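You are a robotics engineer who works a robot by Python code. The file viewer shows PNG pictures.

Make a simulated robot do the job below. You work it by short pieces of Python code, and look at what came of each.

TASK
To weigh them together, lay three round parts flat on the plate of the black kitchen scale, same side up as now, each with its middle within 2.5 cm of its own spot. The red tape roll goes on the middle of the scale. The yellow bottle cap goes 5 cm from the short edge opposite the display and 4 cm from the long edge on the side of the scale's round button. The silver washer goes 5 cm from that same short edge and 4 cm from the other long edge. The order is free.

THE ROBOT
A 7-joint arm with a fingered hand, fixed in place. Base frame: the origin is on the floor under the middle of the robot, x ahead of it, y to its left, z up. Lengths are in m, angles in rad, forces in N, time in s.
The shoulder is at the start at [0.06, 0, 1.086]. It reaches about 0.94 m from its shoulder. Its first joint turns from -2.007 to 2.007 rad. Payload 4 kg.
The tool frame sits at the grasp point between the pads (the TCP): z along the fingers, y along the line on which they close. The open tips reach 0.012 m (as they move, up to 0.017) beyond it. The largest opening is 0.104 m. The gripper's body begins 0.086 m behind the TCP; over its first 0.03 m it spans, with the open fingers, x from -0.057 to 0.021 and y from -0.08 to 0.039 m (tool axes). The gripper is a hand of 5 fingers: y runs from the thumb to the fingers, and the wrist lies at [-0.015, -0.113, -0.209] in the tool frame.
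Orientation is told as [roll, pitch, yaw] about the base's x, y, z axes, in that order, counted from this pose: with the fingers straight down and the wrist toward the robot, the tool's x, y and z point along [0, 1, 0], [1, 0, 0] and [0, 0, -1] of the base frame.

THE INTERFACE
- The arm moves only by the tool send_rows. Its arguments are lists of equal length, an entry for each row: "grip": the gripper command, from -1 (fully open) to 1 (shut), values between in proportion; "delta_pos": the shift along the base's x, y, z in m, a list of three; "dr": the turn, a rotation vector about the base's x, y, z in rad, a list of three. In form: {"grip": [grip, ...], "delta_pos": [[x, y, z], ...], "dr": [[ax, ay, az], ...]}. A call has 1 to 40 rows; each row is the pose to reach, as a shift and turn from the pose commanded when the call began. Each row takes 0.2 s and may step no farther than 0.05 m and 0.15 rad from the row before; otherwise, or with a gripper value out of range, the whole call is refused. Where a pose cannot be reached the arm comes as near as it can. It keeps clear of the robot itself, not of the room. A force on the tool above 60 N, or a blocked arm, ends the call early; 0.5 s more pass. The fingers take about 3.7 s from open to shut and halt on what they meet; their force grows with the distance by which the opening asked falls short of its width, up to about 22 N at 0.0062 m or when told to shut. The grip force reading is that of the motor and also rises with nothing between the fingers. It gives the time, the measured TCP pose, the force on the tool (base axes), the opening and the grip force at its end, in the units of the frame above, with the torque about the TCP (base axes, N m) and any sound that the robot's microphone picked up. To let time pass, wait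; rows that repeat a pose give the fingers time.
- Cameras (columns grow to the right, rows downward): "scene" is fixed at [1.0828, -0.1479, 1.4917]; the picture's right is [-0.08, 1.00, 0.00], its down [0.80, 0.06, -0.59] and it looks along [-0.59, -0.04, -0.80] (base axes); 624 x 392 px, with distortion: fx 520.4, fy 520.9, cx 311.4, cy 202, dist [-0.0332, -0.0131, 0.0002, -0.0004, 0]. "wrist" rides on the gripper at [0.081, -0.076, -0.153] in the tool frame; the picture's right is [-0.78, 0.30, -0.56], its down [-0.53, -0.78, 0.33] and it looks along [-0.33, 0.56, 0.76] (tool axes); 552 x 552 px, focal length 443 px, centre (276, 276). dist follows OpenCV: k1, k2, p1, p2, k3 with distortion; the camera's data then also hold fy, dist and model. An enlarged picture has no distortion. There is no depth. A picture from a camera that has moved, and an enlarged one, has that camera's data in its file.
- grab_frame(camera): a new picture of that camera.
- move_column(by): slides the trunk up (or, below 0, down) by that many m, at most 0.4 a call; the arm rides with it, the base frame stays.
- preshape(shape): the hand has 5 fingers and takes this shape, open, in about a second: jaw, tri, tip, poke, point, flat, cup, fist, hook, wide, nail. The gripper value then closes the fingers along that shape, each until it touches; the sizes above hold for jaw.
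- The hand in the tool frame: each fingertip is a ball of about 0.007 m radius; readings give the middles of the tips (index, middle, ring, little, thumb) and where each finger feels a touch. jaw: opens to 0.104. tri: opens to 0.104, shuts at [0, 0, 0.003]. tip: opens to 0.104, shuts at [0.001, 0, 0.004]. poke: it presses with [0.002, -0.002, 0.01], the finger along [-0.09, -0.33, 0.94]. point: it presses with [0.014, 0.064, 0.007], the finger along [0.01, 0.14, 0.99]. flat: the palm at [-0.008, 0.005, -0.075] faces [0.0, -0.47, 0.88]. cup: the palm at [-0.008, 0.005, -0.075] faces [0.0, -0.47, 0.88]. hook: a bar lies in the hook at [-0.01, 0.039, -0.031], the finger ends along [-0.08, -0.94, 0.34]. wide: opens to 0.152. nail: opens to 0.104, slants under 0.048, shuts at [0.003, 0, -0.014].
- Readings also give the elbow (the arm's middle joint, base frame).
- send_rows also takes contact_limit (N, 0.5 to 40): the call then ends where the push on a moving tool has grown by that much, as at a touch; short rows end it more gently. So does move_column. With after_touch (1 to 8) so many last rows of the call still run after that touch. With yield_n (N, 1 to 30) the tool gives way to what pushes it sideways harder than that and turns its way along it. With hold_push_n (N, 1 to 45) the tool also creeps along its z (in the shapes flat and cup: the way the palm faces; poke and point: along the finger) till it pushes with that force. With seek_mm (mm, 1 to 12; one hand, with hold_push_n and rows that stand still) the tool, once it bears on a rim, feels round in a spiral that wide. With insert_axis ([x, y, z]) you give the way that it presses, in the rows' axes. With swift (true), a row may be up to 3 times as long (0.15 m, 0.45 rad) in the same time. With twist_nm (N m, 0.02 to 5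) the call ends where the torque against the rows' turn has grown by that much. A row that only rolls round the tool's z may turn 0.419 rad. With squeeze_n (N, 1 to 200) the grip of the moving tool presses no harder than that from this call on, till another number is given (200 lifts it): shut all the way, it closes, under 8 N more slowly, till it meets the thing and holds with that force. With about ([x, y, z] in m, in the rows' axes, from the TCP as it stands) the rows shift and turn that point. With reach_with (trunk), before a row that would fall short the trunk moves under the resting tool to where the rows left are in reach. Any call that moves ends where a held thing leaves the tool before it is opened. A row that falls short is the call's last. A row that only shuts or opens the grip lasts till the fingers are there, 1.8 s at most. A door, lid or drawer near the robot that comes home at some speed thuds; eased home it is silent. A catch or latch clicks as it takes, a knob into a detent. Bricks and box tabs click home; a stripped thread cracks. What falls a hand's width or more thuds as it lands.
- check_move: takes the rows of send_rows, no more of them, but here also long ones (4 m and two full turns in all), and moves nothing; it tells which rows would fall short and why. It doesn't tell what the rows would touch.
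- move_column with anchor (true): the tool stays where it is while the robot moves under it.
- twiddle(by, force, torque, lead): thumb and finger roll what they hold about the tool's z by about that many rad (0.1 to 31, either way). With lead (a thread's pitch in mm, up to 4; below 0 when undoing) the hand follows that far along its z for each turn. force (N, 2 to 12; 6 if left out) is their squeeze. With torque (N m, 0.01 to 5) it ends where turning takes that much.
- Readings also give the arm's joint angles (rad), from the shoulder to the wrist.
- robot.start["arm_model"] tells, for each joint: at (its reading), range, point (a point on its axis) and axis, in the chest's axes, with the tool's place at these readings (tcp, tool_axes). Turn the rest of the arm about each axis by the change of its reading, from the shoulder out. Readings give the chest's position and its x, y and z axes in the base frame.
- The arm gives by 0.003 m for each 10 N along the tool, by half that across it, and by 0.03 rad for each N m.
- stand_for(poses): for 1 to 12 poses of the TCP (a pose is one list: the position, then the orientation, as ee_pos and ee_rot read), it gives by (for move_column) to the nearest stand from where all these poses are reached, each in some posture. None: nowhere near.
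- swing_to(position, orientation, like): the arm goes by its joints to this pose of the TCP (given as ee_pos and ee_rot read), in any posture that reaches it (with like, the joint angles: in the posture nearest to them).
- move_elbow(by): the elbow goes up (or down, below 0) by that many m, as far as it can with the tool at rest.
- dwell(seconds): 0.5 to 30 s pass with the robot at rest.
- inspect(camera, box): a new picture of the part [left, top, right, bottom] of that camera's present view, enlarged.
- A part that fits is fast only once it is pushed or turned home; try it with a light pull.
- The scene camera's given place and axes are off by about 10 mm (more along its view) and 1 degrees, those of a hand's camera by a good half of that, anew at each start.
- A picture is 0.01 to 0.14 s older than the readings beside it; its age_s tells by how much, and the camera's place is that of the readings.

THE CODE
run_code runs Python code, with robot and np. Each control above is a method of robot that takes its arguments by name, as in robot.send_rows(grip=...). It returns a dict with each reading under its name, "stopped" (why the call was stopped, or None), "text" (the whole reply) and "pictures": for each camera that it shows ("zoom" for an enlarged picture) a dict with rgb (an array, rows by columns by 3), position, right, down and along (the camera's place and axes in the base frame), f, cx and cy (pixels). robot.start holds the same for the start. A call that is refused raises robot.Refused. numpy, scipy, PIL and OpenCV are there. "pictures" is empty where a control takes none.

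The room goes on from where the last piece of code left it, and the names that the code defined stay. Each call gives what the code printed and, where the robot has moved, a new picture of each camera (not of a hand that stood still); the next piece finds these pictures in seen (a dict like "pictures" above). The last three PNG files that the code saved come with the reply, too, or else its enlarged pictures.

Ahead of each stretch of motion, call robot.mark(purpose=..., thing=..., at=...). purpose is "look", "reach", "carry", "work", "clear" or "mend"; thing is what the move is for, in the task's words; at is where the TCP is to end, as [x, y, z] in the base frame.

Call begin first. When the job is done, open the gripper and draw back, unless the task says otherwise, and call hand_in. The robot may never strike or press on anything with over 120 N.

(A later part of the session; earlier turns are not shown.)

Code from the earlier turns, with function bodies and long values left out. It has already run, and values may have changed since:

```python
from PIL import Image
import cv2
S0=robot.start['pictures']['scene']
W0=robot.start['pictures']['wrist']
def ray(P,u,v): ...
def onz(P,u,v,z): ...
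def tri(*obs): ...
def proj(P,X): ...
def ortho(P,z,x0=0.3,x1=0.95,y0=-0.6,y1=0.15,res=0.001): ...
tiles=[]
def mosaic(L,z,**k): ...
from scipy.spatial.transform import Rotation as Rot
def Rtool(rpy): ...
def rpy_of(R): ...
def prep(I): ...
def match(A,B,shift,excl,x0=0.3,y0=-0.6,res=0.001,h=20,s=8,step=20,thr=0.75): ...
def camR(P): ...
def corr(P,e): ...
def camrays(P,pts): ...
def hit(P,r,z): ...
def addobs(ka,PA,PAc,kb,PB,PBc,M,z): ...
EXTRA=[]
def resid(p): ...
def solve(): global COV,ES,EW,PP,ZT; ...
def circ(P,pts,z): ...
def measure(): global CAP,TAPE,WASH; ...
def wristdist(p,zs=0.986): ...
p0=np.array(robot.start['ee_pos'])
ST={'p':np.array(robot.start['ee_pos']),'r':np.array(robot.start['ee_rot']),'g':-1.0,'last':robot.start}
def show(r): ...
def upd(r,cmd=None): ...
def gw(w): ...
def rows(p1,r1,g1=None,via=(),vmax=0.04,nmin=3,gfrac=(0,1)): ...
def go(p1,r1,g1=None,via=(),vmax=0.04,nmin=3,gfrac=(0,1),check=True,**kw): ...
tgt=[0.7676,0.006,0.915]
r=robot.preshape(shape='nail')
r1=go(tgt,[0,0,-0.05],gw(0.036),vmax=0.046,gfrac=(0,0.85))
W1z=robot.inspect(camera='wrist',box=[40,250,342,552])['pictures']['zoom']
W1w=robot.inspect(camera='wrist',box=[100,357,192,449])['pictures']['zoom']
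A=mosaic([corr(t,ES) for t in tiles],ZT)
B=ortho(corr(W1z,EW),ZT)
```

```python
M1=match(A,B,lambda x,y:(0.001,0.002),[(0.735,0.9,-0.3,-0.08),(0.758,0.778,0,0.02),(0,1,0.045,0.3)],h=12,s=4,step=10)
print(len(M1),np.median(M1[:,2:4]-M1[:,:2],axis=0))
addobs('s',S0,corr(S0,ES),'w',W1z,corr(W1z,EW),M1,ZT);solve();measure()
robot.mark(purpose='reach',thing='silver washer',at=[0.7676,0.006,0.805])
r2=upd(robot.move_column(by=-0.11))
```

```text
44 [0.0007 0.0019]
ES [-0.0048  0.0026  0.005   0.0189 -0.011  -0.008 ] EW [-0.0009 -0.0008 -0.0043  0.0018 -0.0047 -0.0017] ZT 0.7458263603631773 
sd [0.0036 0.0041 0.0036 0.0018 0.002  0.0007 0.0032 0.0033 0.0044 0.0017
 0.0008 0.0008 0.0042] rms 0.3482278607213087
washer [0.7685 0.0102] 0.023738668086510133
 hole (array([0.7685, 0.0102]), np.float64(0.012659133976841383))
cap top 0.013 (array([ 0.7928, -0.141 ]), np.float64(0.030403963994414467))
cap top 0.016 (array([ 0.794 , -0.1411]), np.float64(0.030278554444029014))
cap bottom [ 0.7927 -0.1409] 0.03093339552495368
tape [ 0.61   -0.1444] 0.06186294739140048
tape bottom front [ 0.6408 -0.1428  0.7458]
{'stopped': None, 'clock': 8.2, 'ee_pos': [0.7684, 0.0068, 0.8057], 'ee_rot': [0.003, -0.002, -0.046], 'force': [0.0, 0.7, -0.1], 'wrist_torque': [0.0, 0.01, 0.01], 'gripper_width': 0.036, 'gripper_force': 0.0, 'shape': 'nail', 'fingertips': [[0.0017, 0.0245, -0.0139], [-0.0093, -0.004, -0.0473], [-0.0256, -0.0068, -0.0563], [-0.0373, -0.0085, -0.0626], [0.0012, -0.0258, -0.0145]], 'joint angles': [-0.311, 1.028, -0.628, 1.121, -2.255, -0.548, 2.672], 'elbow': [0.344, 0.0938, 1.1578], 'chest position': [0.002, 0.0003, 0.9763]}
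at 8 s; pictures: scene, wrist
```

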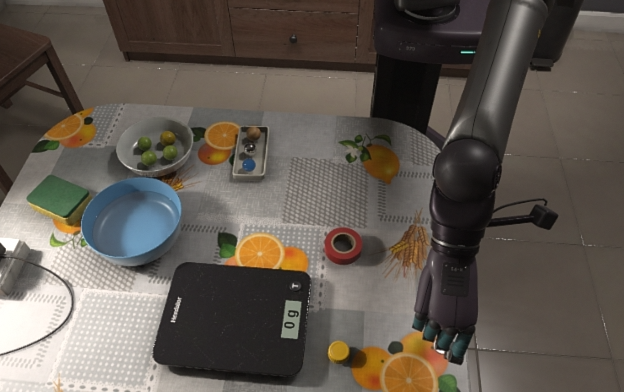

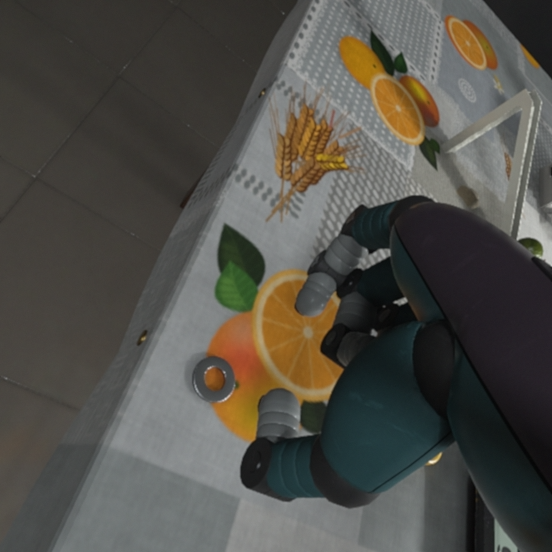

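```python
W2z=robot.inspect(camera='wrist',box=[170,240,370,440])['pictures']['zoom']
W2=robot.inspect(camera='wrist',box=[40,200,392,552])['pictures']['zoom']
S2z=robot.inspect(camera='scene',box=[400,305,500,375])['pictures']['zoom']
def tipsW(r): return np.array(r['ee_pos'])+np.array(r['fingertips'])@Rtool(r['ee_rot']).T
def ring(c,d,z): 
    a=np.linspace(0,2*np.pi,60);return np.c_[c[0]+d/2*np.cos(a),c[1]+d/2*np.sin(a),np.full(60,z)]
def overlay(P,r,rings,name,sc=2):
    I=cv2.resize(np.ascontiguousarray(P['rgb']).astype(np.uint8),None,fx=sc,fy=sc,interpolation=cv2.INTER_CUBIC)
    I=np.clip(255*(I/255.)**0.75,0,255).astype(np.uint8)
    if r is not None:
      for t in tipsW(r):
        uv=proj(P,t)[0]*sc;rad=0.007*P['f']/((t-P['position'])@P['along'])*sc
        cv2.circle(I,(int(uv[0]),int(uv[1])),int(rad),(0,255,0),1,cv2.LINE_AA)
    for g in rings: cv2.polylines(I,[(proj(P,g)*sc).astype(np.int32)],True,(255,0,255),1,cv2.LINE_AA)
    Image.fromarray(I).save(name)
overlay(corr(W2z,EW),r2,[ring(WASH,0.024,ZT+0.0025)],'a.png')
overlay(corr(S2z,ES),r2,[ring(WASH,0.024,ZT+0.0025)],'b.png')
```

```text
at 8 s; pictures: a.png, b.png
```

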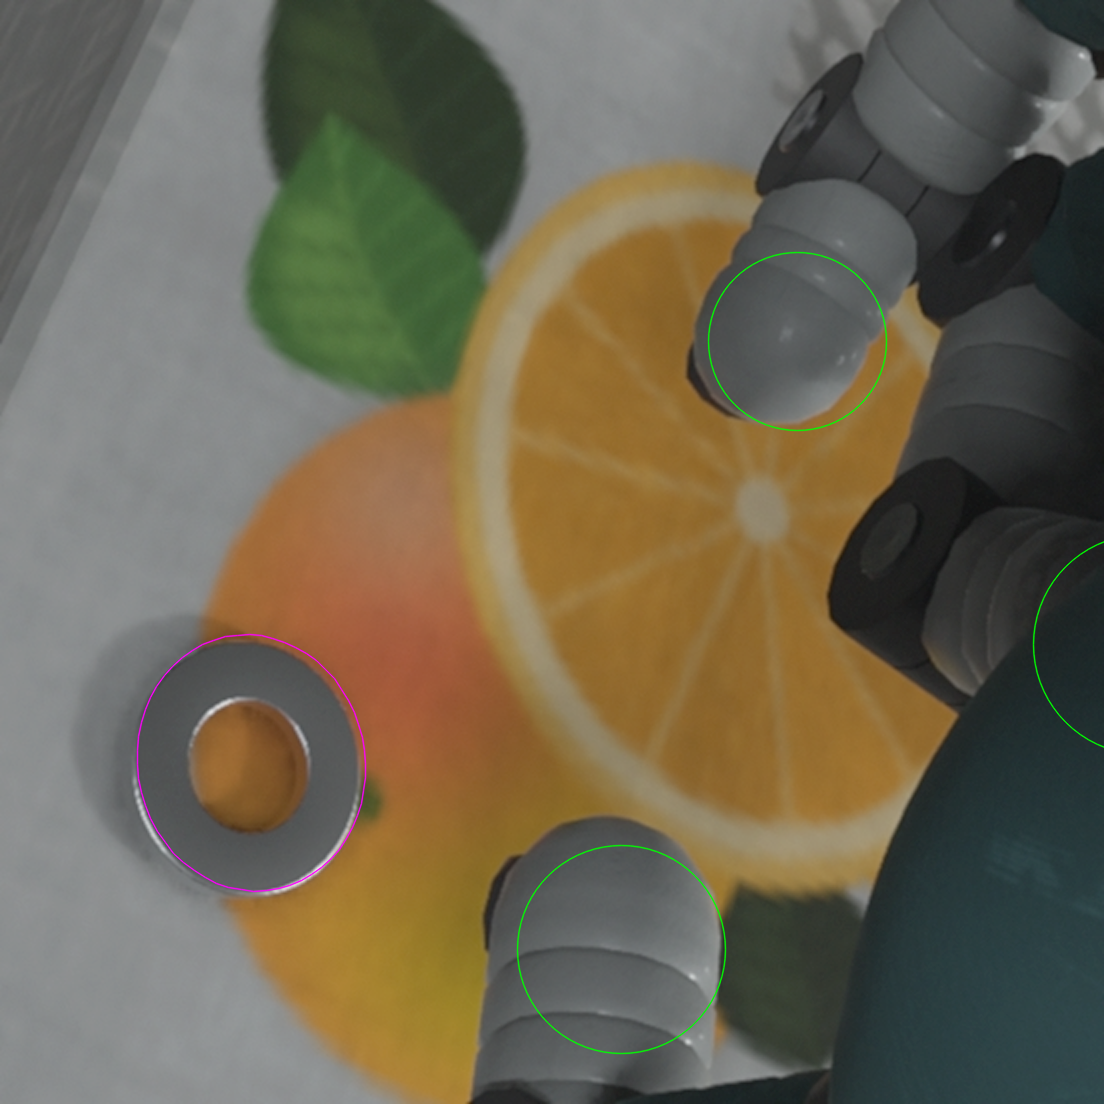

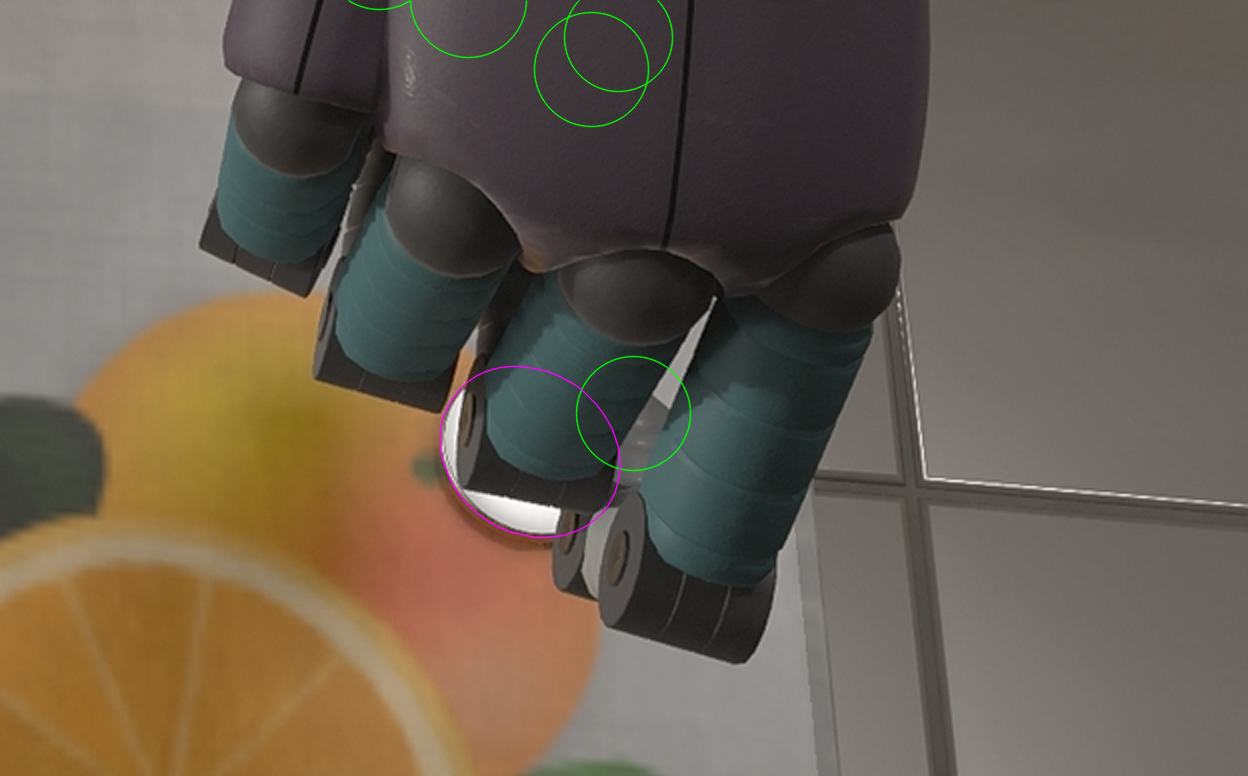

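```python
for yaw in (-0.4,-0.5,-0.57):
  for pit in (-0.1,-0.13):
    R=rows([0.796,-0.36,0.762],[0,pit,yaw],via=[[0.79,-0.34,0.82]])
    print(yaw,pit,robot.check_move(**R)['text'].split('fingertips')[0])
tgt=[0.7686,0.0080,0.747]
robot.mark(purpose='reach',thing='silver washer',at=[0.7686,0.008,0.739])
r3=go(tgt,[0,0,-0.046],vmax=0.02,contact_limit=None) if False else go(tgt,[0,0,-0.046],vmax=0.016)
W3z=robot.inspect(camera='wrist',box=[200,260,380,440])['pictures']['zoom']
overlay(corr(W3z,EW),r3,[ring(WASH,0.024,ZT+0.0025)],'a.png')
print(tipsW(r3))
```

```text
-0.4 -0.1 every row is in reach

-0.4 -0.13 every row is in reach

-0.5 -0.1 every row is in reach

-0.5 -0.13 every row is in reach

-0.57 -0.1 every row is in reach

-0.57 -0.13 every row is in reach

{'stopped': None, 'clock': 9.9, 'ee_pos': [0.7682, 0.0069, 0.7478], 'ee_rot': [0.001, -0.002, -0.045], 'force': [-0.7, -0.5, -1.0], 'wrist_torque': [0.01, 0.0, 0.03], 'gripper_width': 0.036, 'gripper_force': 0.1, 'shape': 'nail', 'fingertips': [[0.0017, 0.0245, -0.0139], [-0.0093, -0.004, -0.0473], [-0.0256, -0.0068, -0.0563], [-0.0373, -0.0085, -0.0626], [0.0012, -0.0258, -0.0145]], 'joint angles': [-0.284, 1.114, -0.569, 1.127, -2.178, -0.452, 2.594], 'elbow': [0.3616, 0.089, 1.1301], "joints allow a turn about the tool's z of": [0.175, -1.222], 'chest position': [0.0021, 0.0002, 0.9763]}
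[[ 0.7927  0.0075  0.7618]
 [ 0.7637 -0.0023  0.7951]
 [ 0.7601 -0.0184  0.8041]
 [ 0.7579 -0.03    0.8103]
 [ 0.7425  0.0092  0.7622]]
at 10 s; pictures: scene, wrist, a.png
```

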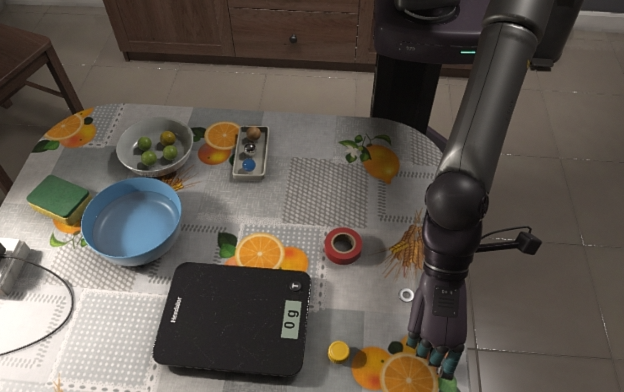

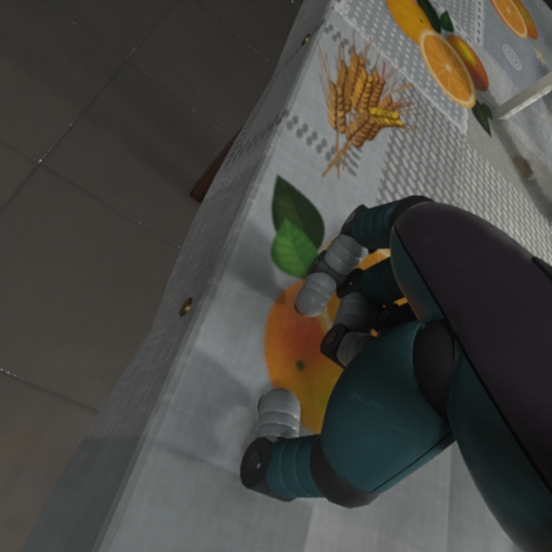

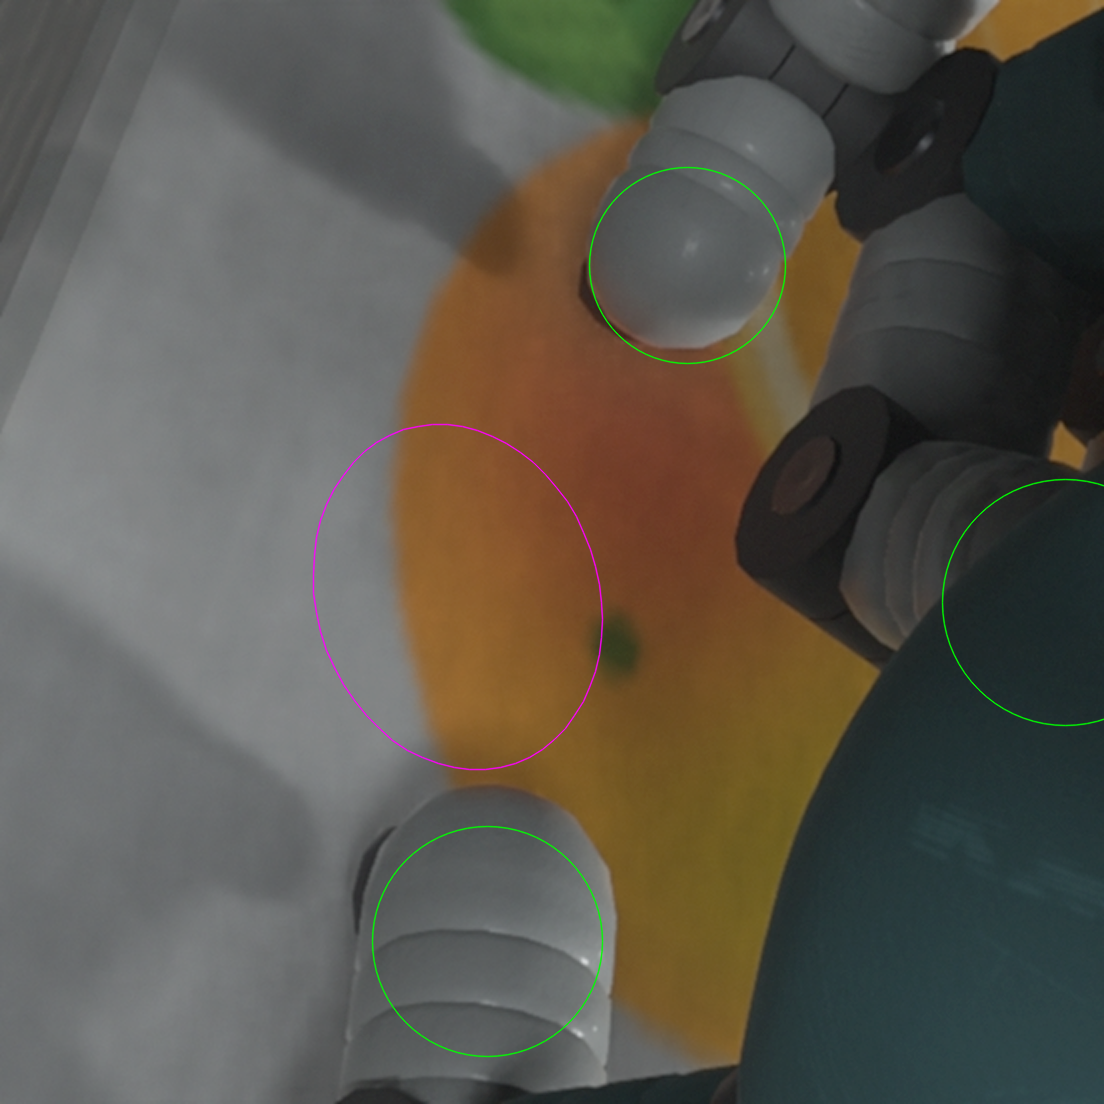

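```python
S3=robot.grab_frame(camera='scene')['pictures']['scene']
ZW2=robot.inspect(camera='scene',box=[377,276,437,314])['pictures']['zoom']
d=np.abs(cv2.GaussianBlur(S3['rgb'].astype(np.float32),(0,0),1)-cv2.GaussianBlur(S0['rgb'].astype(np.float32),(0,0),1)).max(2)
Image.fromarray(np.clip(d*4,0,255).astype(np.uint8)).resize((1248,784)).save('diff.png')
Image.fromarray(ZW2['rgb']).save('w.png')
```

```text
at 10 s; pictures: diff.png, w.png
```

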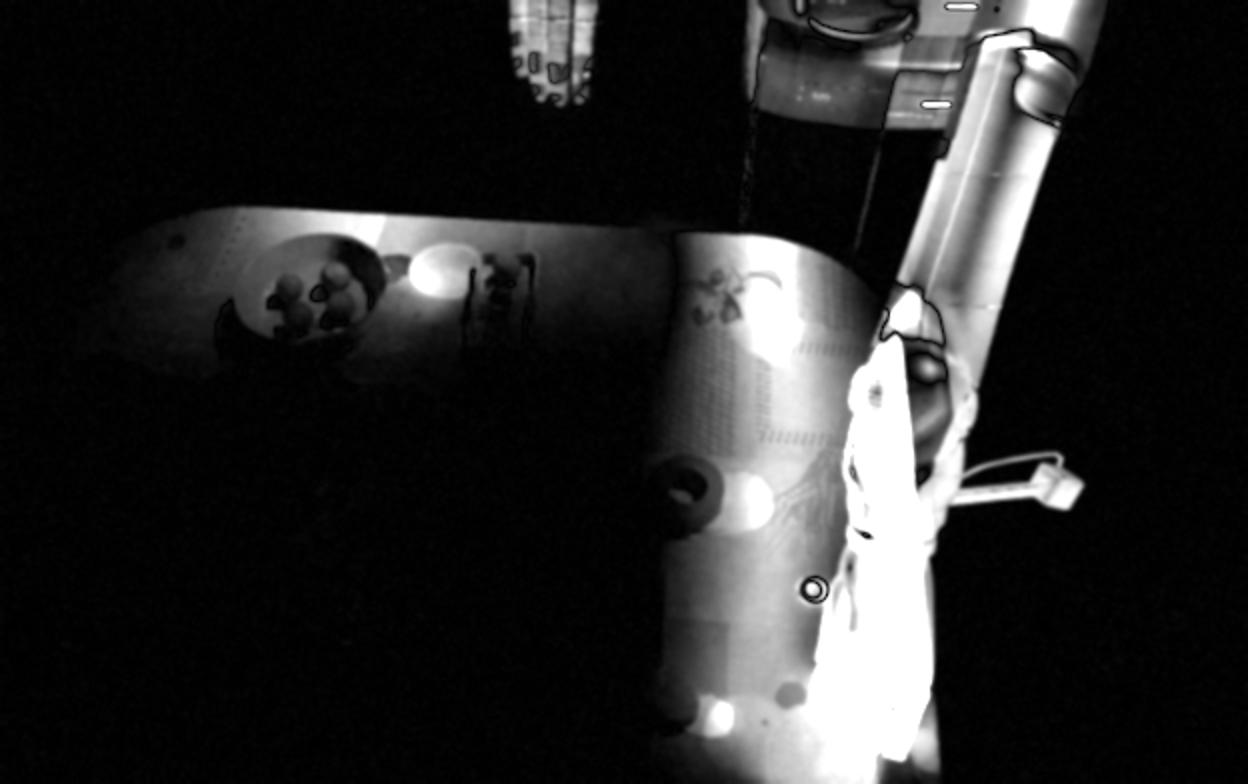

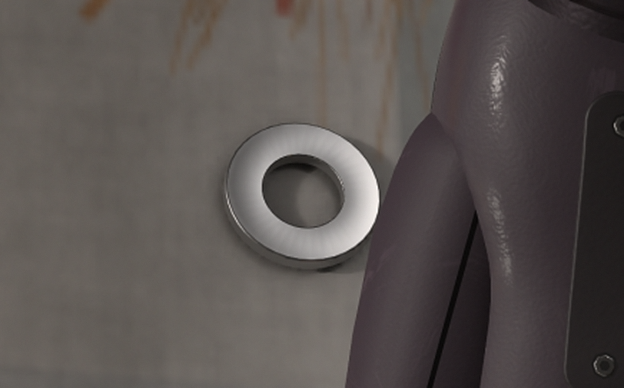

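```python
WASH2,d=circ(corr(ZW2,ES),[(226,187),(380,197),(297,124),(309,259)],ZT+0.003);print(WASH2,d)
print(circ(corr(ZW2,ES),[(262,189),(344,194),(300,155),(306,228)],ZT+0.003))
yaw=-0.1
off=Rtool([0,0,yaw])@np.array([0.002,-0.0006,0])
tgt=np.r_[WASH2-[0.0004,0.0003]-off[:2],0.746]
robot.mark(purpose='reach',thing='silver washer',at=[float(tgt[0]),float(tgt[1]),0.739])
r4=go(tgt,[0,0,yaw],via=[ST['p']+[0,0,0.02],tgt+[0,0,0.025]],vmax=0.02)
W4z=robot.inspect(camera='wrist',box=[200,260,380,440])['pictures']['zoom']
overlay(corr(W4z,EW),r4,[ring(WASH2,0.024,ZT+0.0025)],'a.png')
print(tipsW(r4))
```

```text
[ 0.6884 -0.0408] 0.023415391129360662
(array([ 0.6885, -0.0408]), np.float64(0.012564733745723922))
{'stopped': None, 'clock': 12.1, 'ee_pos': [0.6888, -0.0455, 0.7459], 'ee_rot': [-0.001, 0.0, -0.102], 'force': [-0.2, 0.2, -0.2], 'wrist_torque': [0.0, 0.02, 0.0], 'gripper_width': 0.036, 'gripper_force': 0.1, 'shape': 'nail', 'fingertips': [[0.0017, 0.0245, -0.0139], [-0.0093, -0.004, -0.0473], [-0.0256, -0.0068, -0.0563], [-0.0373, -0.0085, -0.0626], [0.0012, -0.0258, -0.0145]], 'joint angles': [-0.138, 0.894, -0.346, 1.492, -2.115, -0.232, 2.304], 'elbow': [0.3299, 0.0345, 1.1933], "joints allow a turn about the tool's z of": [0.349, -2.094], 'chest position': [0.0018, -0.0001, 0.9766]}
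[[ 0.7133 -0.0463  0.7598]
 [ 0.6839 -0.0543  0.7932]
 [ 0.6794 -0.0702  0.8022]
 [ 0.6766 -0.0817  0.8085]
 [ 0.6633 -0.0417  0.7604]]
at 12 s; pictures: scene, wrist, a.png
```

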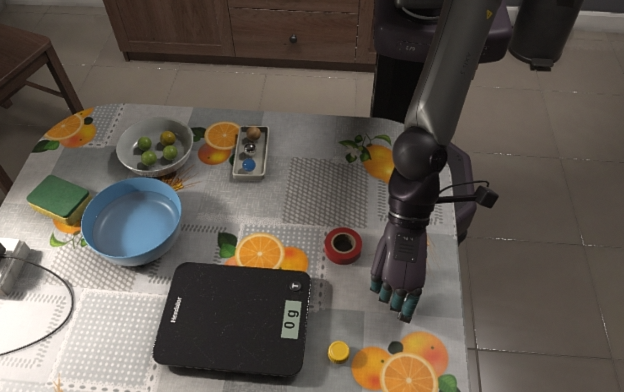

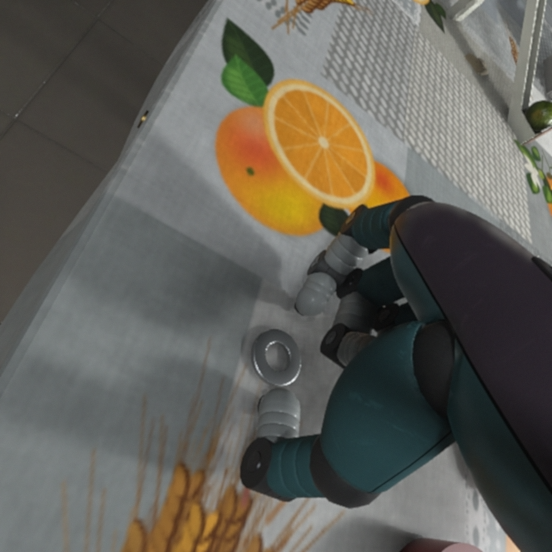

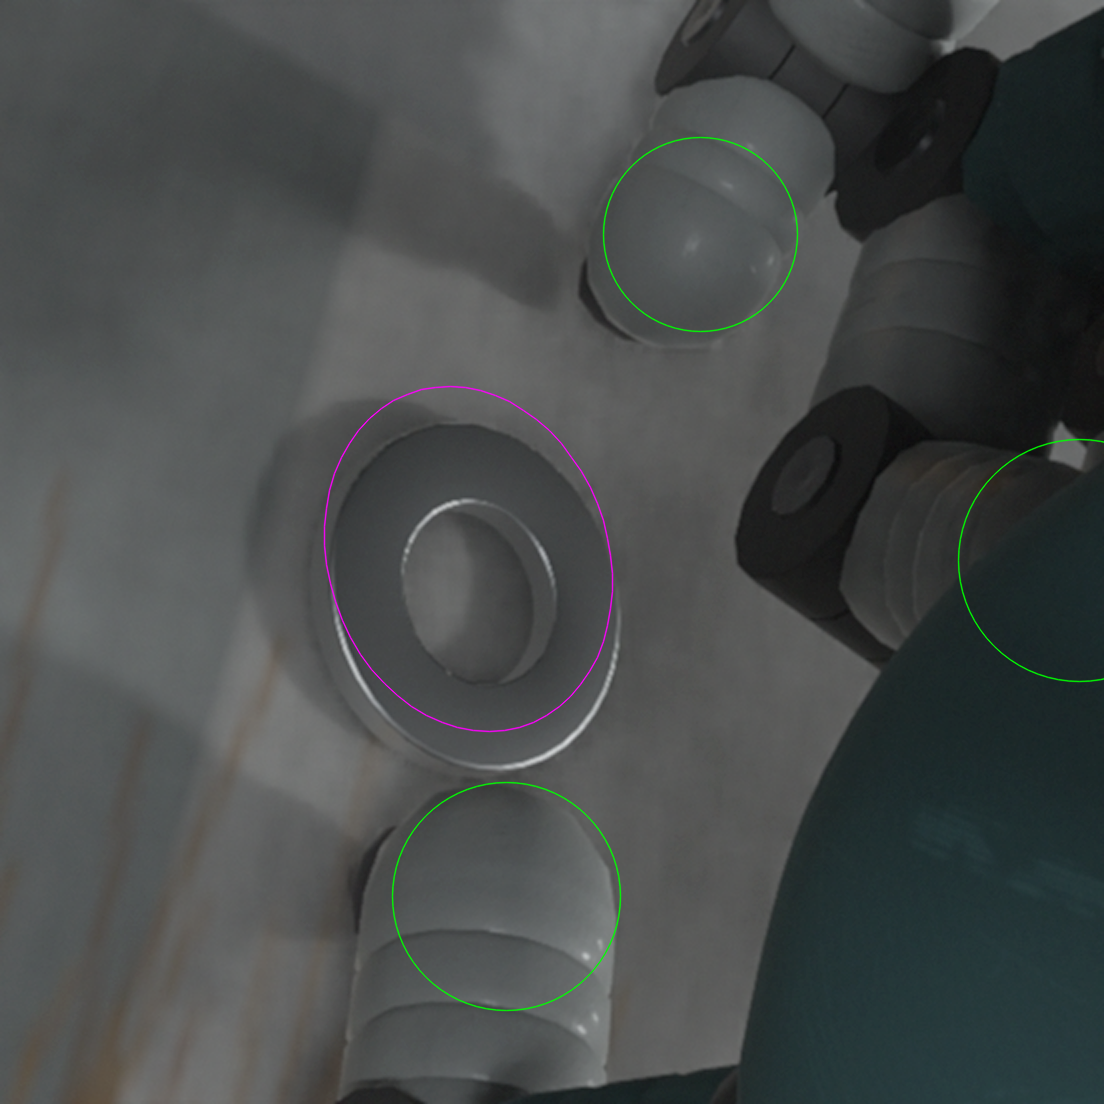

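```python
g=robot.grab_frame(camera='wrist');print({k:v for k,v in g.items() if k!='pictures'})
# camera in tool frame
Rt0=Rtool(robot.start['ee_rot']);CT_R=Rt0.T@camR(W0);CT_p=Rt0.T@(W0['position']-np.array(robot.start['ee_pos']))
def toolpose(P):
    R=camR(P)@CT_R.T;return P['position']-R@CT_p,R
for P in (W1z,W2z,W3z,r4['pictures']['wrist'] if r4['pictures'] else W4z,W4z,g['pictures']['wrist']):
    p,R=toolpose(P);print(p,rpy_of(R))
print('cmd',ST['p'],ST['r'])
W4z=robot.inspect(camera='wrist',box=[200,260,380,440])['pictures']['zoom']
p,R=toolpose(W4z)
rr=dict(r4);rr['ee_pos']=p;rr['ee_rot']=rpy_of(R)
overlay(corr(W4z,EW),rr,[ring(WASH2,0.024,ZT+0.0025)],'a.png')
```

```text
{'stopped': None, 'text': 'taken', 'taken': ''}
[0.7679 0.0065 0.9161] [ 0.0006 -0.0023 -0.0446]
[0.7684 0.0067 0.8051] [-0.0004 -0.0032 -0.0456]
[0.7689 0.0063 0.7481] [ 0.0006 -0.0008 -0.0446]
[ 0.6864 -0.0455  0.7464] [-0.0068 -0.0013 -0.1023]
[ 0.6864 -0.0455  0.7464] [-0.0068 -0.0013 -0.1023]
[ 0.6864 -0.0455  0.7464] [-0.0068 -0.0013 -0.1023]
cmd [ 0.6884 -0.0431  0.746 ] [ 0.   0.  -0.1]
at 12 s; pictures: a.png
```

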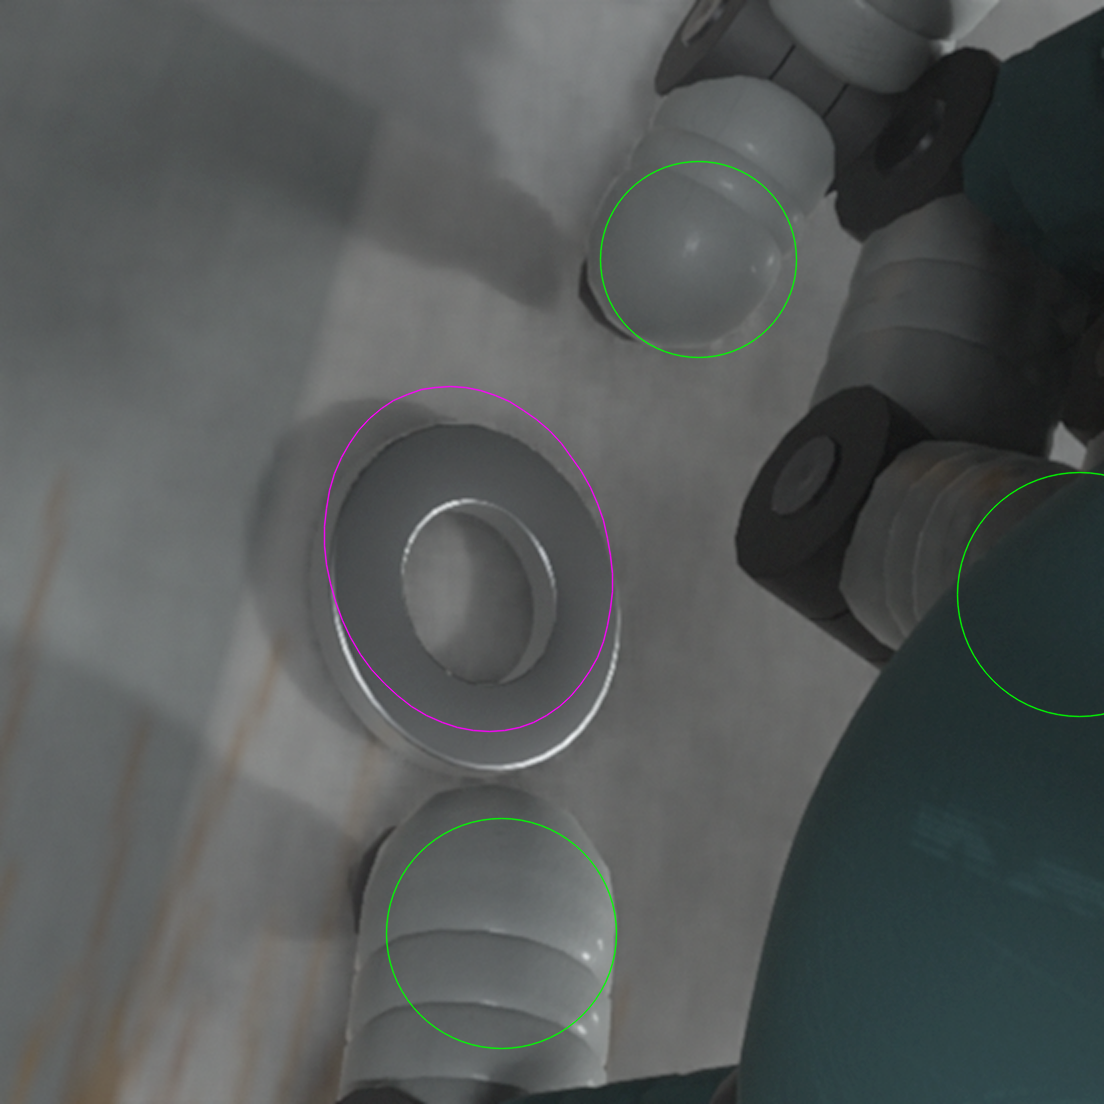

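```python
# average mounting over the views so far
Ls=[(W0,robot.start),(W1z,r1),(W2z,r2),(W3z,r3),(W4z,r4)]
CT_R=Rot.from_matrix([Rtool(r['ee_rot']).T@camR(P) for P,r in Ls]).mean().as_matrix()
CT_p=np.mean([Rtool(r['ee_rot']).T@(P['position']-np.array(r['ee_pos'])) for P,r in Ls],axis=0);print(CT_p,CT_R.T)
CT_p=np.array([0.081,-0.076,-0.153])
def intool(P):
    Q=dict(P);Q['position']=CT_p;Q['right'],Q['down'],Q['along']=CT_R.T;return corr(Q,EW)
T=intool(W4z)
pts=np.array([(455,423),(332,565),(495,770),(620,625),(375,455),(570,490),(585,730),(380,705)])/2
for z in (-0.007,-0.005,-0.003,-0.001,0.001): print(z,circ(T,pts,z))
print('index',onz(T,686/2,252/2,-0.0139),'thumb',onz(T,490/2,910/2,-0.0145))
```

```text
[ 0.0815 -0.0768 -0.1527] [[-0.7765  0.2948 -0.5569]
 [-0.5338 -0.7773  0.3328]
 [-0.3347  0.5557  0.761 ]]
-0.007 (array([ 0.0052, -0.0026]), np.float64(0.023091833280058024))
-0.005 (array([ 0.0041, -0.0015]), np.float64(0.023401761184799516))
-0.003 (array([ 0.0031, -0.0005]), np.float64(0.023711689089541004))
-0.001 (array([0.002 , 0.0005]), np.float64(0.024021616994282503))
0.001 (array([0.0009, 0.0015]), np.float64(0.024331544899024032))
index [ 0.0019  0.0253 -0.0139] thumb [ 0.0015 -0.0241 -0.0145]
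at 12 s; pictures: none, as the robot has not moved
```

```python
def still(n,g,**kw):
    r=robot.send_rows(grip=[g]*n,delta_pos=[[0,0,0]]*n,dr=[[0,0,0]]*n,**kw);ST['g']=g;return upd(r)
robot.mark(purpose='reach',thing='silver washer',at=[0.688,-0.045,0.738])
r5=still(5,ST['g'],hold_push_n=3)
if r5['force'][2]>1.5:
    r6=still(3,1.0,hold_push_n=3,squeeze_n=5)
W5z=robot.inspect(camera='wrist',box=[200,260,380,440])['pictures']['zoom']
```

```text
{'stopped': None, 'clock': 13.4, 'ee_pos': [0.6877, -0.0447, 0.7429], 'ee_rot': [-0.002, -0.006, -0.105], 'force': [0.9, 0.3, 4.7], 'mean force': [0.25, -0.31, 1.19], 'wrist_torque': [0.01, -0.07, -0.01], 'gripper_width': 0.0358, 'gripper_force': 0.2, 'shape': 'nail', 'fingertips': [[0.0017, 0.0245, -0.0139], [-0.0093, -0.004, -0.0473], [-0.0256, -0.0068, -0.0563], [-0.0373, -0.0085, -0.0626], [0.0012, -0.0258, -0.0145]], 'touch': [[0.0064, 0.0209, -0.0068], None, None, None, [0.0007, -0.0266, -0.007]], 'joint angles': [-0.126, 0.899, -0.326, 1.492, -2.103, -0.216, 2.286], 'elbow': [0.3333, 0.0341, 1.1939], "joints allow a turn about the tool's z of": [0.349, -2.094], 'chest position': [0.0015, -0.0, 0.9767]}
{'stopped': None, 'clock': 16.0, 'ee_pos': [0.6883, -0.0448, 0.7435], 'ee_rot': [-0.003, -0.002, -0.103], 'force': [0.5, 0.8, 2.7], 'mean force': [-0.13, 0.18, 4.32], 'wrist_torque': [0.0, 0.01, -0.01], 'gripper_width': 0.0166, 'gripper_force': 5.1, 'shape': 'nail', 'fingertips': [[0.0024, 0.0125, -0.012], [-0.0088, -0.0031, -0.0539], [-0.025, -0.0073, -0.0618], [-0.0363, -0.0067, -0.0679], [0.0024, -0.0211, -0.0141]], 'touch': [[0.0035, 0.0079, -0.0078], None, None, None, [0.0033, -0.016, -0.0081]], 'joint angles': [-0.134, 0.899, -0.339, 1.491, -2.105, -0.227, 2.293], 'elbow': [0.3295, 0.039, 1.1907], "joints allow a turn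 about the tool's z of": [0.349, -2.094], 'chest position': [0.0016, 0.0001, 0.9766]}
at 16 s; pictures: scene, wrist, 103_zoom.png
```

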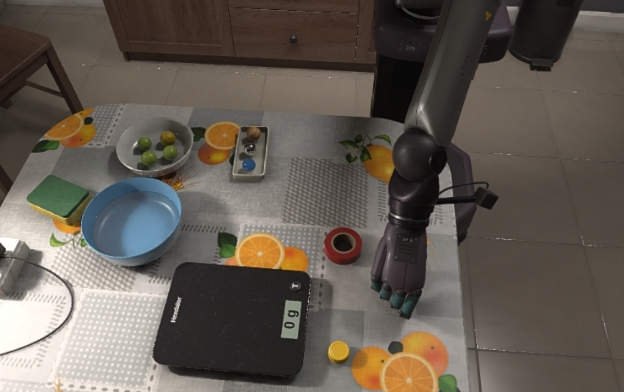

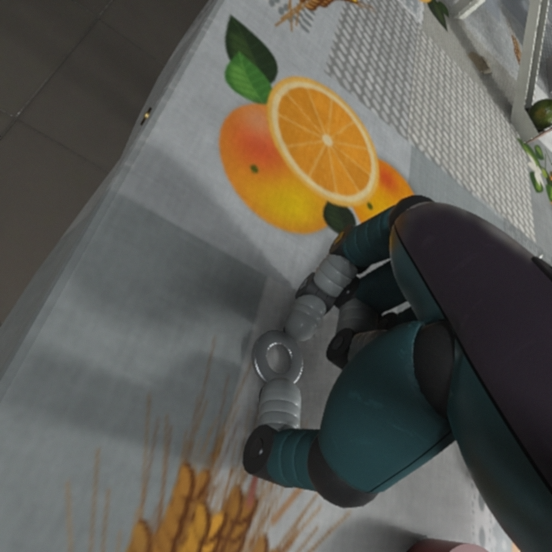

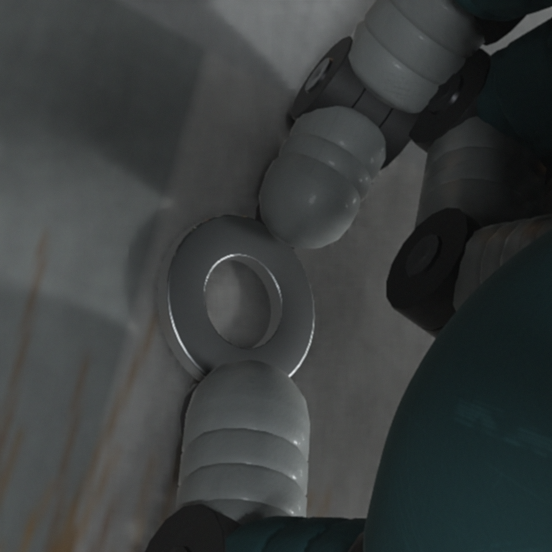

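```python
EXTRA.append(lambda p:(p[12]-0.7500)/0.0007)
# fingertips seen by the wrist camera
def tipres(p):
    Q=dict(W4z);Q['position']=CT_p;Q['right'],Q['down'],Q['along']=CT_R.T;T=corr(Q,p[6:12])
    return np.r_[(onz(T,343,126,-0.0139)[:2]-[0.0017,0.0245])/0.001,(onz(T,245,455,-0.0145)[:2]-[0.0012,-0.0258])/[0.001,0.002]]
EXTRA.append(tipres);solve();measure()
robot.mark(purpose='carry',thing='silver washer',at=[0.688,-0.045,0.783])
n=5
r7=upd(robot.send_rows(grip=[1.0]*n,delta_pos=[[0,0,0.008*(i+1)] for i in range(n)],dr=[[0,0,0]]*n))
W6z=robot.inspect(camera='wrist',box=[200,260,380,440])['pictures']['zoom']
Z1b=robot.inspect(camera='scene',box=[140,240,330,392])['pictures']['zoom']
Image.fromarray(W6z['rgb']).save('w.png')
O=ortho(corr(Z1b,ES),ZT+0.0187,x0=0.64,x1=0.86,y0=-0.44,y1=-0.16,res=0.00025)
Image.fromarray(np.clip(O.astype(float)*1.6,0,255).astype(np.uint8)).save('scale.png')
```

```text
ES [-0.0022 -0.0019  0.0036  0.0193 -0.0113 -0.0082] EW [-0.0012 -0.0004 -0.0098  0.0024 -0.0049 -0.0018] ZT 0.7497920251201818 
sd [0.002  0.0021 0.0008 0.0018 0.002  0.0007 0.0006 0.0009 0.0012 0.0017
 0.0008 0.0007 0.0007] rms 0.3529550412950563
washer [0.7652 0.0123] 0.02373760014594956
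 hole (array([0.7653, 0.0124]), np.float64(0.0126585786439621))
cap top 0.013 (array([ 0.7895, -0.1389]), np.float64(0.030400793136105865))
cap top 0.016 (array([ 0.7907, -0.1389]), np.float64(0.03027536375887421))
cap bottom [ 0.7895 -0.1387] 0.03093008156663764
tape [ 0.6068 -0.1423] 0.061873835136649735
tape bottom front [ 0.6375 -0.1407  0.7498]
{'stopped': None, 'clock': 17.6, 'ee_pos': [0.6878, -0.0437, 0.7827], 'ee_rot': [-0.005, 0.0, -0.103], 'force': [-0.3, -0.6, -0.4], 'wrist_torque': [-0.01, 0.03, 0.04], 'gripper_width': 0.0174, 'gripper_force': 3.4, 'shape': 'nail', 'fingertips': [[0.0031, 0.0112, -0.0129], [-0.0088, -0.0035, -0.0539], [-0.024, -0.0063, -0.0619], [-0.0359, -0.0068, -0.0674], [0.0012, -0.0219, -0.0152]], 'touch': [[0.0008, 0.0058, -0.0081], None, None, None, [0.0029, -0.0171, -0.0068]], 'joint angles': [-0.222, 0.846, -0.471, 1.492, -2.145, -0.328, 2.384], 'elbow': [0.3188, 0.0586, 1.2074], "joints allow a turn about the tool's z of": [0.349, -2.094], 'chest position': [0.0018, 0.0001, 0.9766]}
at 18 s; pictures: scene, wrist, w.png, scale.png
```

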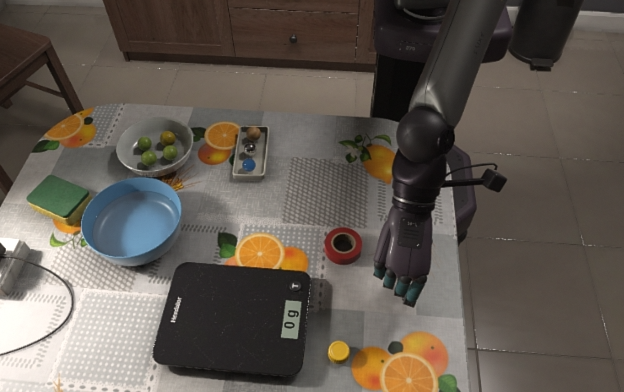

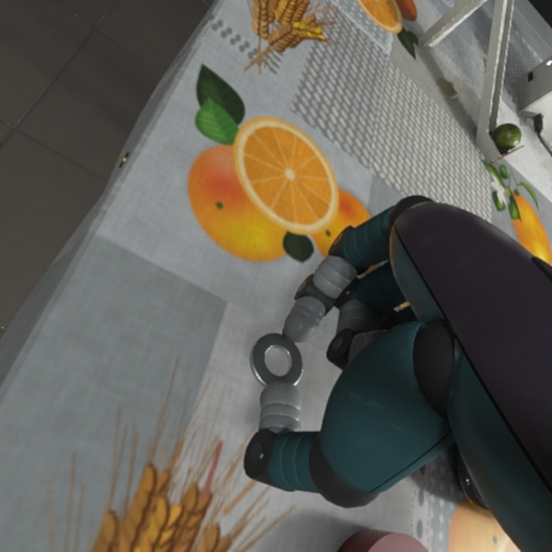

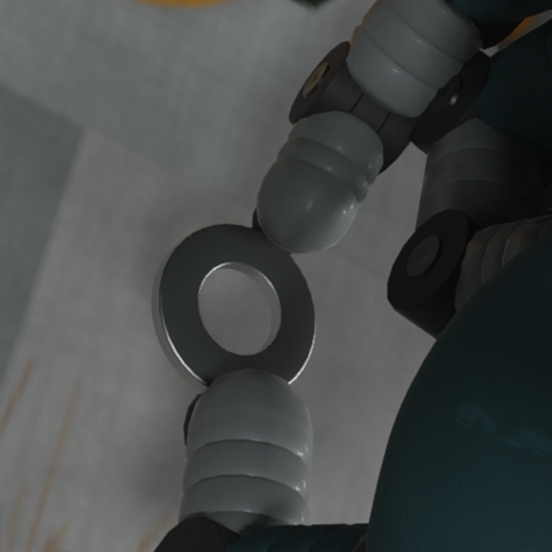

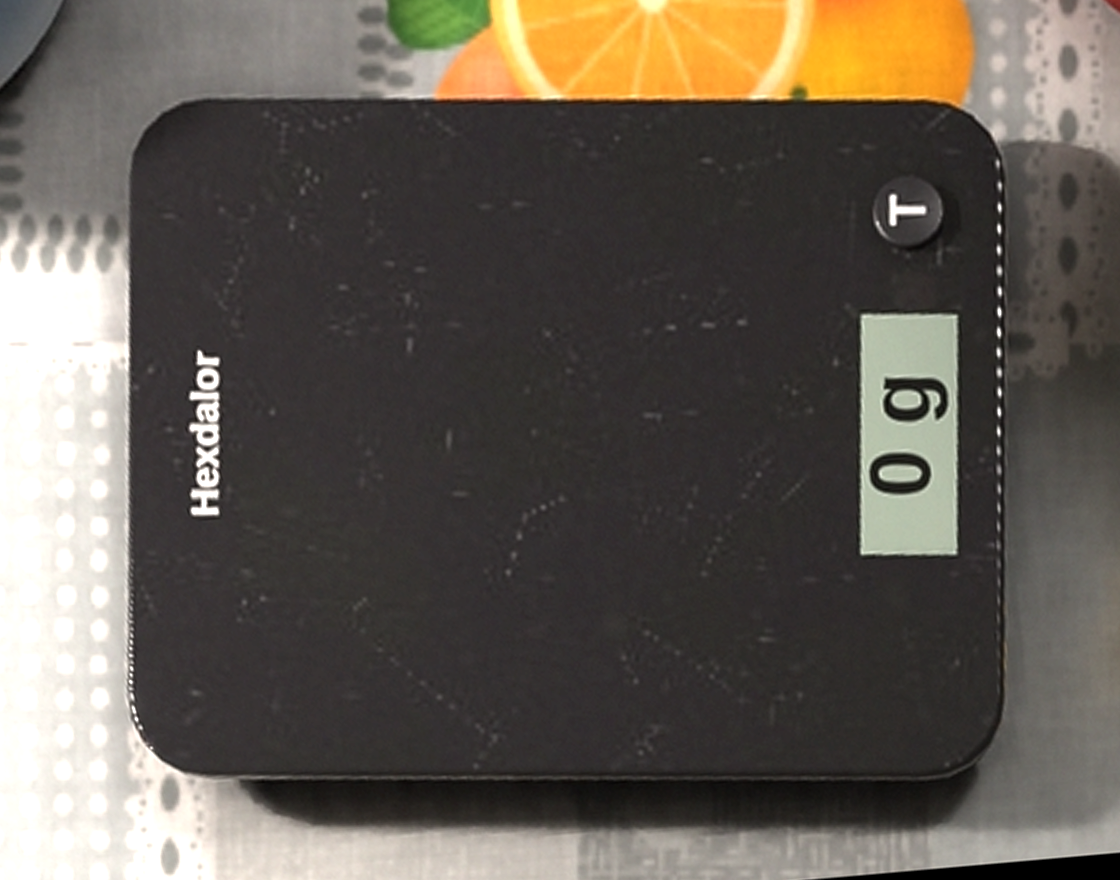

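```python
ZP=ZT+0.0188
SPOT_W=np.array([0.7925,-0.357]);SPOT_C=np.array([0.705,-0.3575]);SPOT_T=np.array([0.7493,-0.2983])
rot=[0,-0.125,-0.52]
off=Rtool(rot)@np.array([0.002,-0.0056,-0.0075])
tgt=np.r_[SPOT_W-off[:2],0.773];print(tgt,wristdist(list(tgt)+rot,0.9766))
robot.mark(purpose='carry',thing='silver washer',at=[float(tgt[0]),float(tgt[1]),0.764])
r8=go(tgt,rot,via=[ST['p']+[0.01,-0.03,0.025],tgt+[-0.012,0.015,0.04]],vmax=0.026)
W7z=robot.inspect(camera='wrist',box=[200,260,380,440])['pictures']['zoom']
```

```text
[ 0.7971 -0.362   0.773 ] (np.float64(0.6820232478239503), array([ 0.6698, -0.3063,  0.9663]))
{'stopped': None, 'clock': 23.0, 'ee_pos': [0.7955, -0.3644, 0.7715], 'ee_rot': [0.006, -0.124, -0.518], 'force': [-0.4, -0.4, 1.4], 'wrist_torque': [0.0, -0.02, -0.01], 'gripper_width': 0.0174, 'gripper_force': 3.8, 'shape': 'nail', 'fingertips': [[0.0031, 0.0112, -0.0129], [-0.0088, -0.0035, -0.0539], [-0.024, -0.0063, -0.0619], [-0.0359, -0.0068, -0.0674], [0.0012, -0.0219, -0.0152]], 'touch': [[0.0012, 0.0063, -0.0081], None, None, None, [0.0025, -0.0166, -0.0071]], 'joint angles': [0.307, 1.414, -0.778, 0.473, -2.204, -0.627, 2.936], 'elbow': [0.3901, -0.1016, 1.0302], "joints allow a turn about the tool's z of": [0.0, -0.349], 'chest position': [0.0028, -0.0002, 0.9766]}
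at 23 s; pictures: scene, wrist, 111_zoom.png
```

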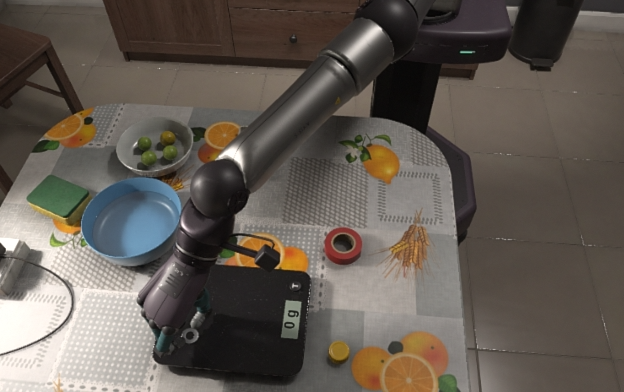

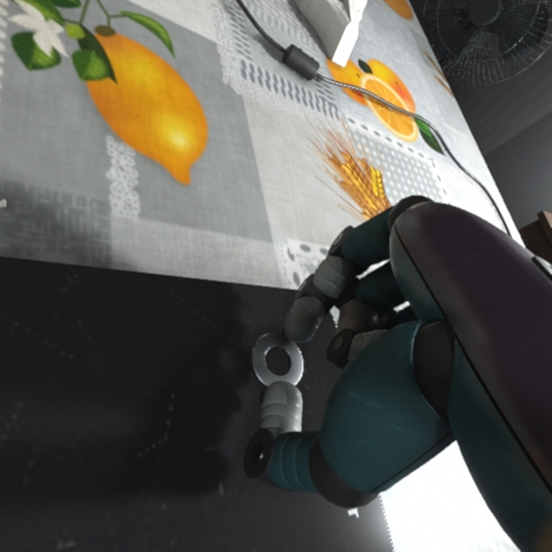

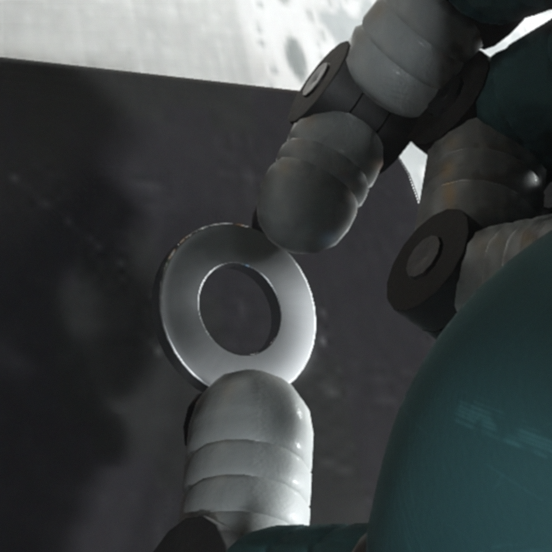

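```python
Zs=robot.inspect(camera='scene',box=[145,305,245,375])['pictures']['zoom']
wc=np.array(r8['ee_pos'])+Rtool(r8['ee_rot'])@np.array([0.002,-0.0052,-0.009]);print(wc)
overlay(corr(Zs,ES),r8,[ring([0.7935,-0.3575],0.024,wc[2])],'a.png')
```

```text
[ 0.791  -0.3596  0.7798]
at 23 s; pictures: a.png
```

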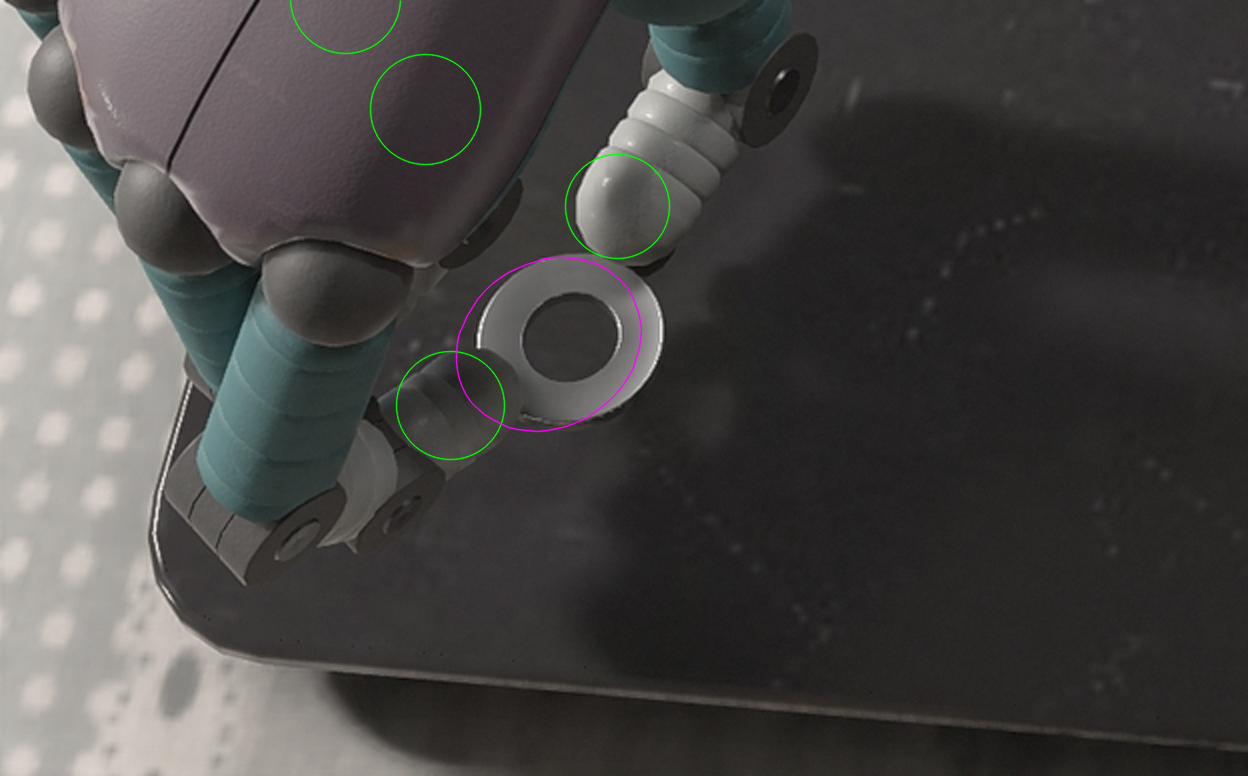

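```python
def down(d,step,lim=2.0,xy=(0,0)):
    n=int(np.ceil(d/step))
    return upd(robot.send_rows(grip=[ST['g']]*n,delta_pos=[[xy[0]*min(1,(i+1)/3),xy[1]*min(1,(i+1)/3),-d*(i+1)/n] for i in range(n)],dr=[[0,0,0]]*n,contact_limit=lim))
robot.mark(purpose='carry',thing='silver washer',at=[0.7955,-0.3644,0.763])
r9=down(0.011,0.0016,2.0)
Zs=robot.inspect(camera='scene',box=[145,260,325,380])['pictures']['zoom']
W7z=robot.inspect(camera='wrist',box=[200,260,380,440])['pictures']['zoom']
```

```text
{'stopped': "stopped in row 7: the force on the tool changed by as much as was asked; the commanded pose now lies on the row's line, as far along as the tool got", 'clock': 25.2, 'ee_pos': [0.7974, -0.3622, 0.7644], 'ee_rot': [0.006, -0.122, -0.518], 'force': [-0.3, 0.8, 0.6], 'wrist_torque': [0.01, 0.04, 0.01], 'gripper_width': 0.0174, 'gripper_force': 2.6, 'shape': 'nail', 'fingertips': [[0.0031, 0.0112, -0.0129], [-0.0088, -0.0035, -0.0539], [-0.024, -0.0063, -0.0619], [-0.0359, -0.0068, -0.0674], [0.0012, -0.0219, -0.0152]], 'touch': [[0.0014, 0.006, -0.0074], None, None, None, [0.0004, -0.0187, -0.0075]], 'joint angles': [0.305, 1.429, -0.784, 0.468, -2.201, -0.62, 2.939], 'elbow': [0.3914, -0.1054, 1.0275], "joints allow a turn about the tool's z of": [0.0, -0.349], 'chest position': [0.0026, -0.0001, 0.9766], 'stopped in row 7': "the force on the tool changed by as much as was asked; the commanded pose now lies on the row's line, as far along as the tool got"}
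at 25 s; pictures: scene, wrist, 115_zoom.png, 116_zoom.png
```

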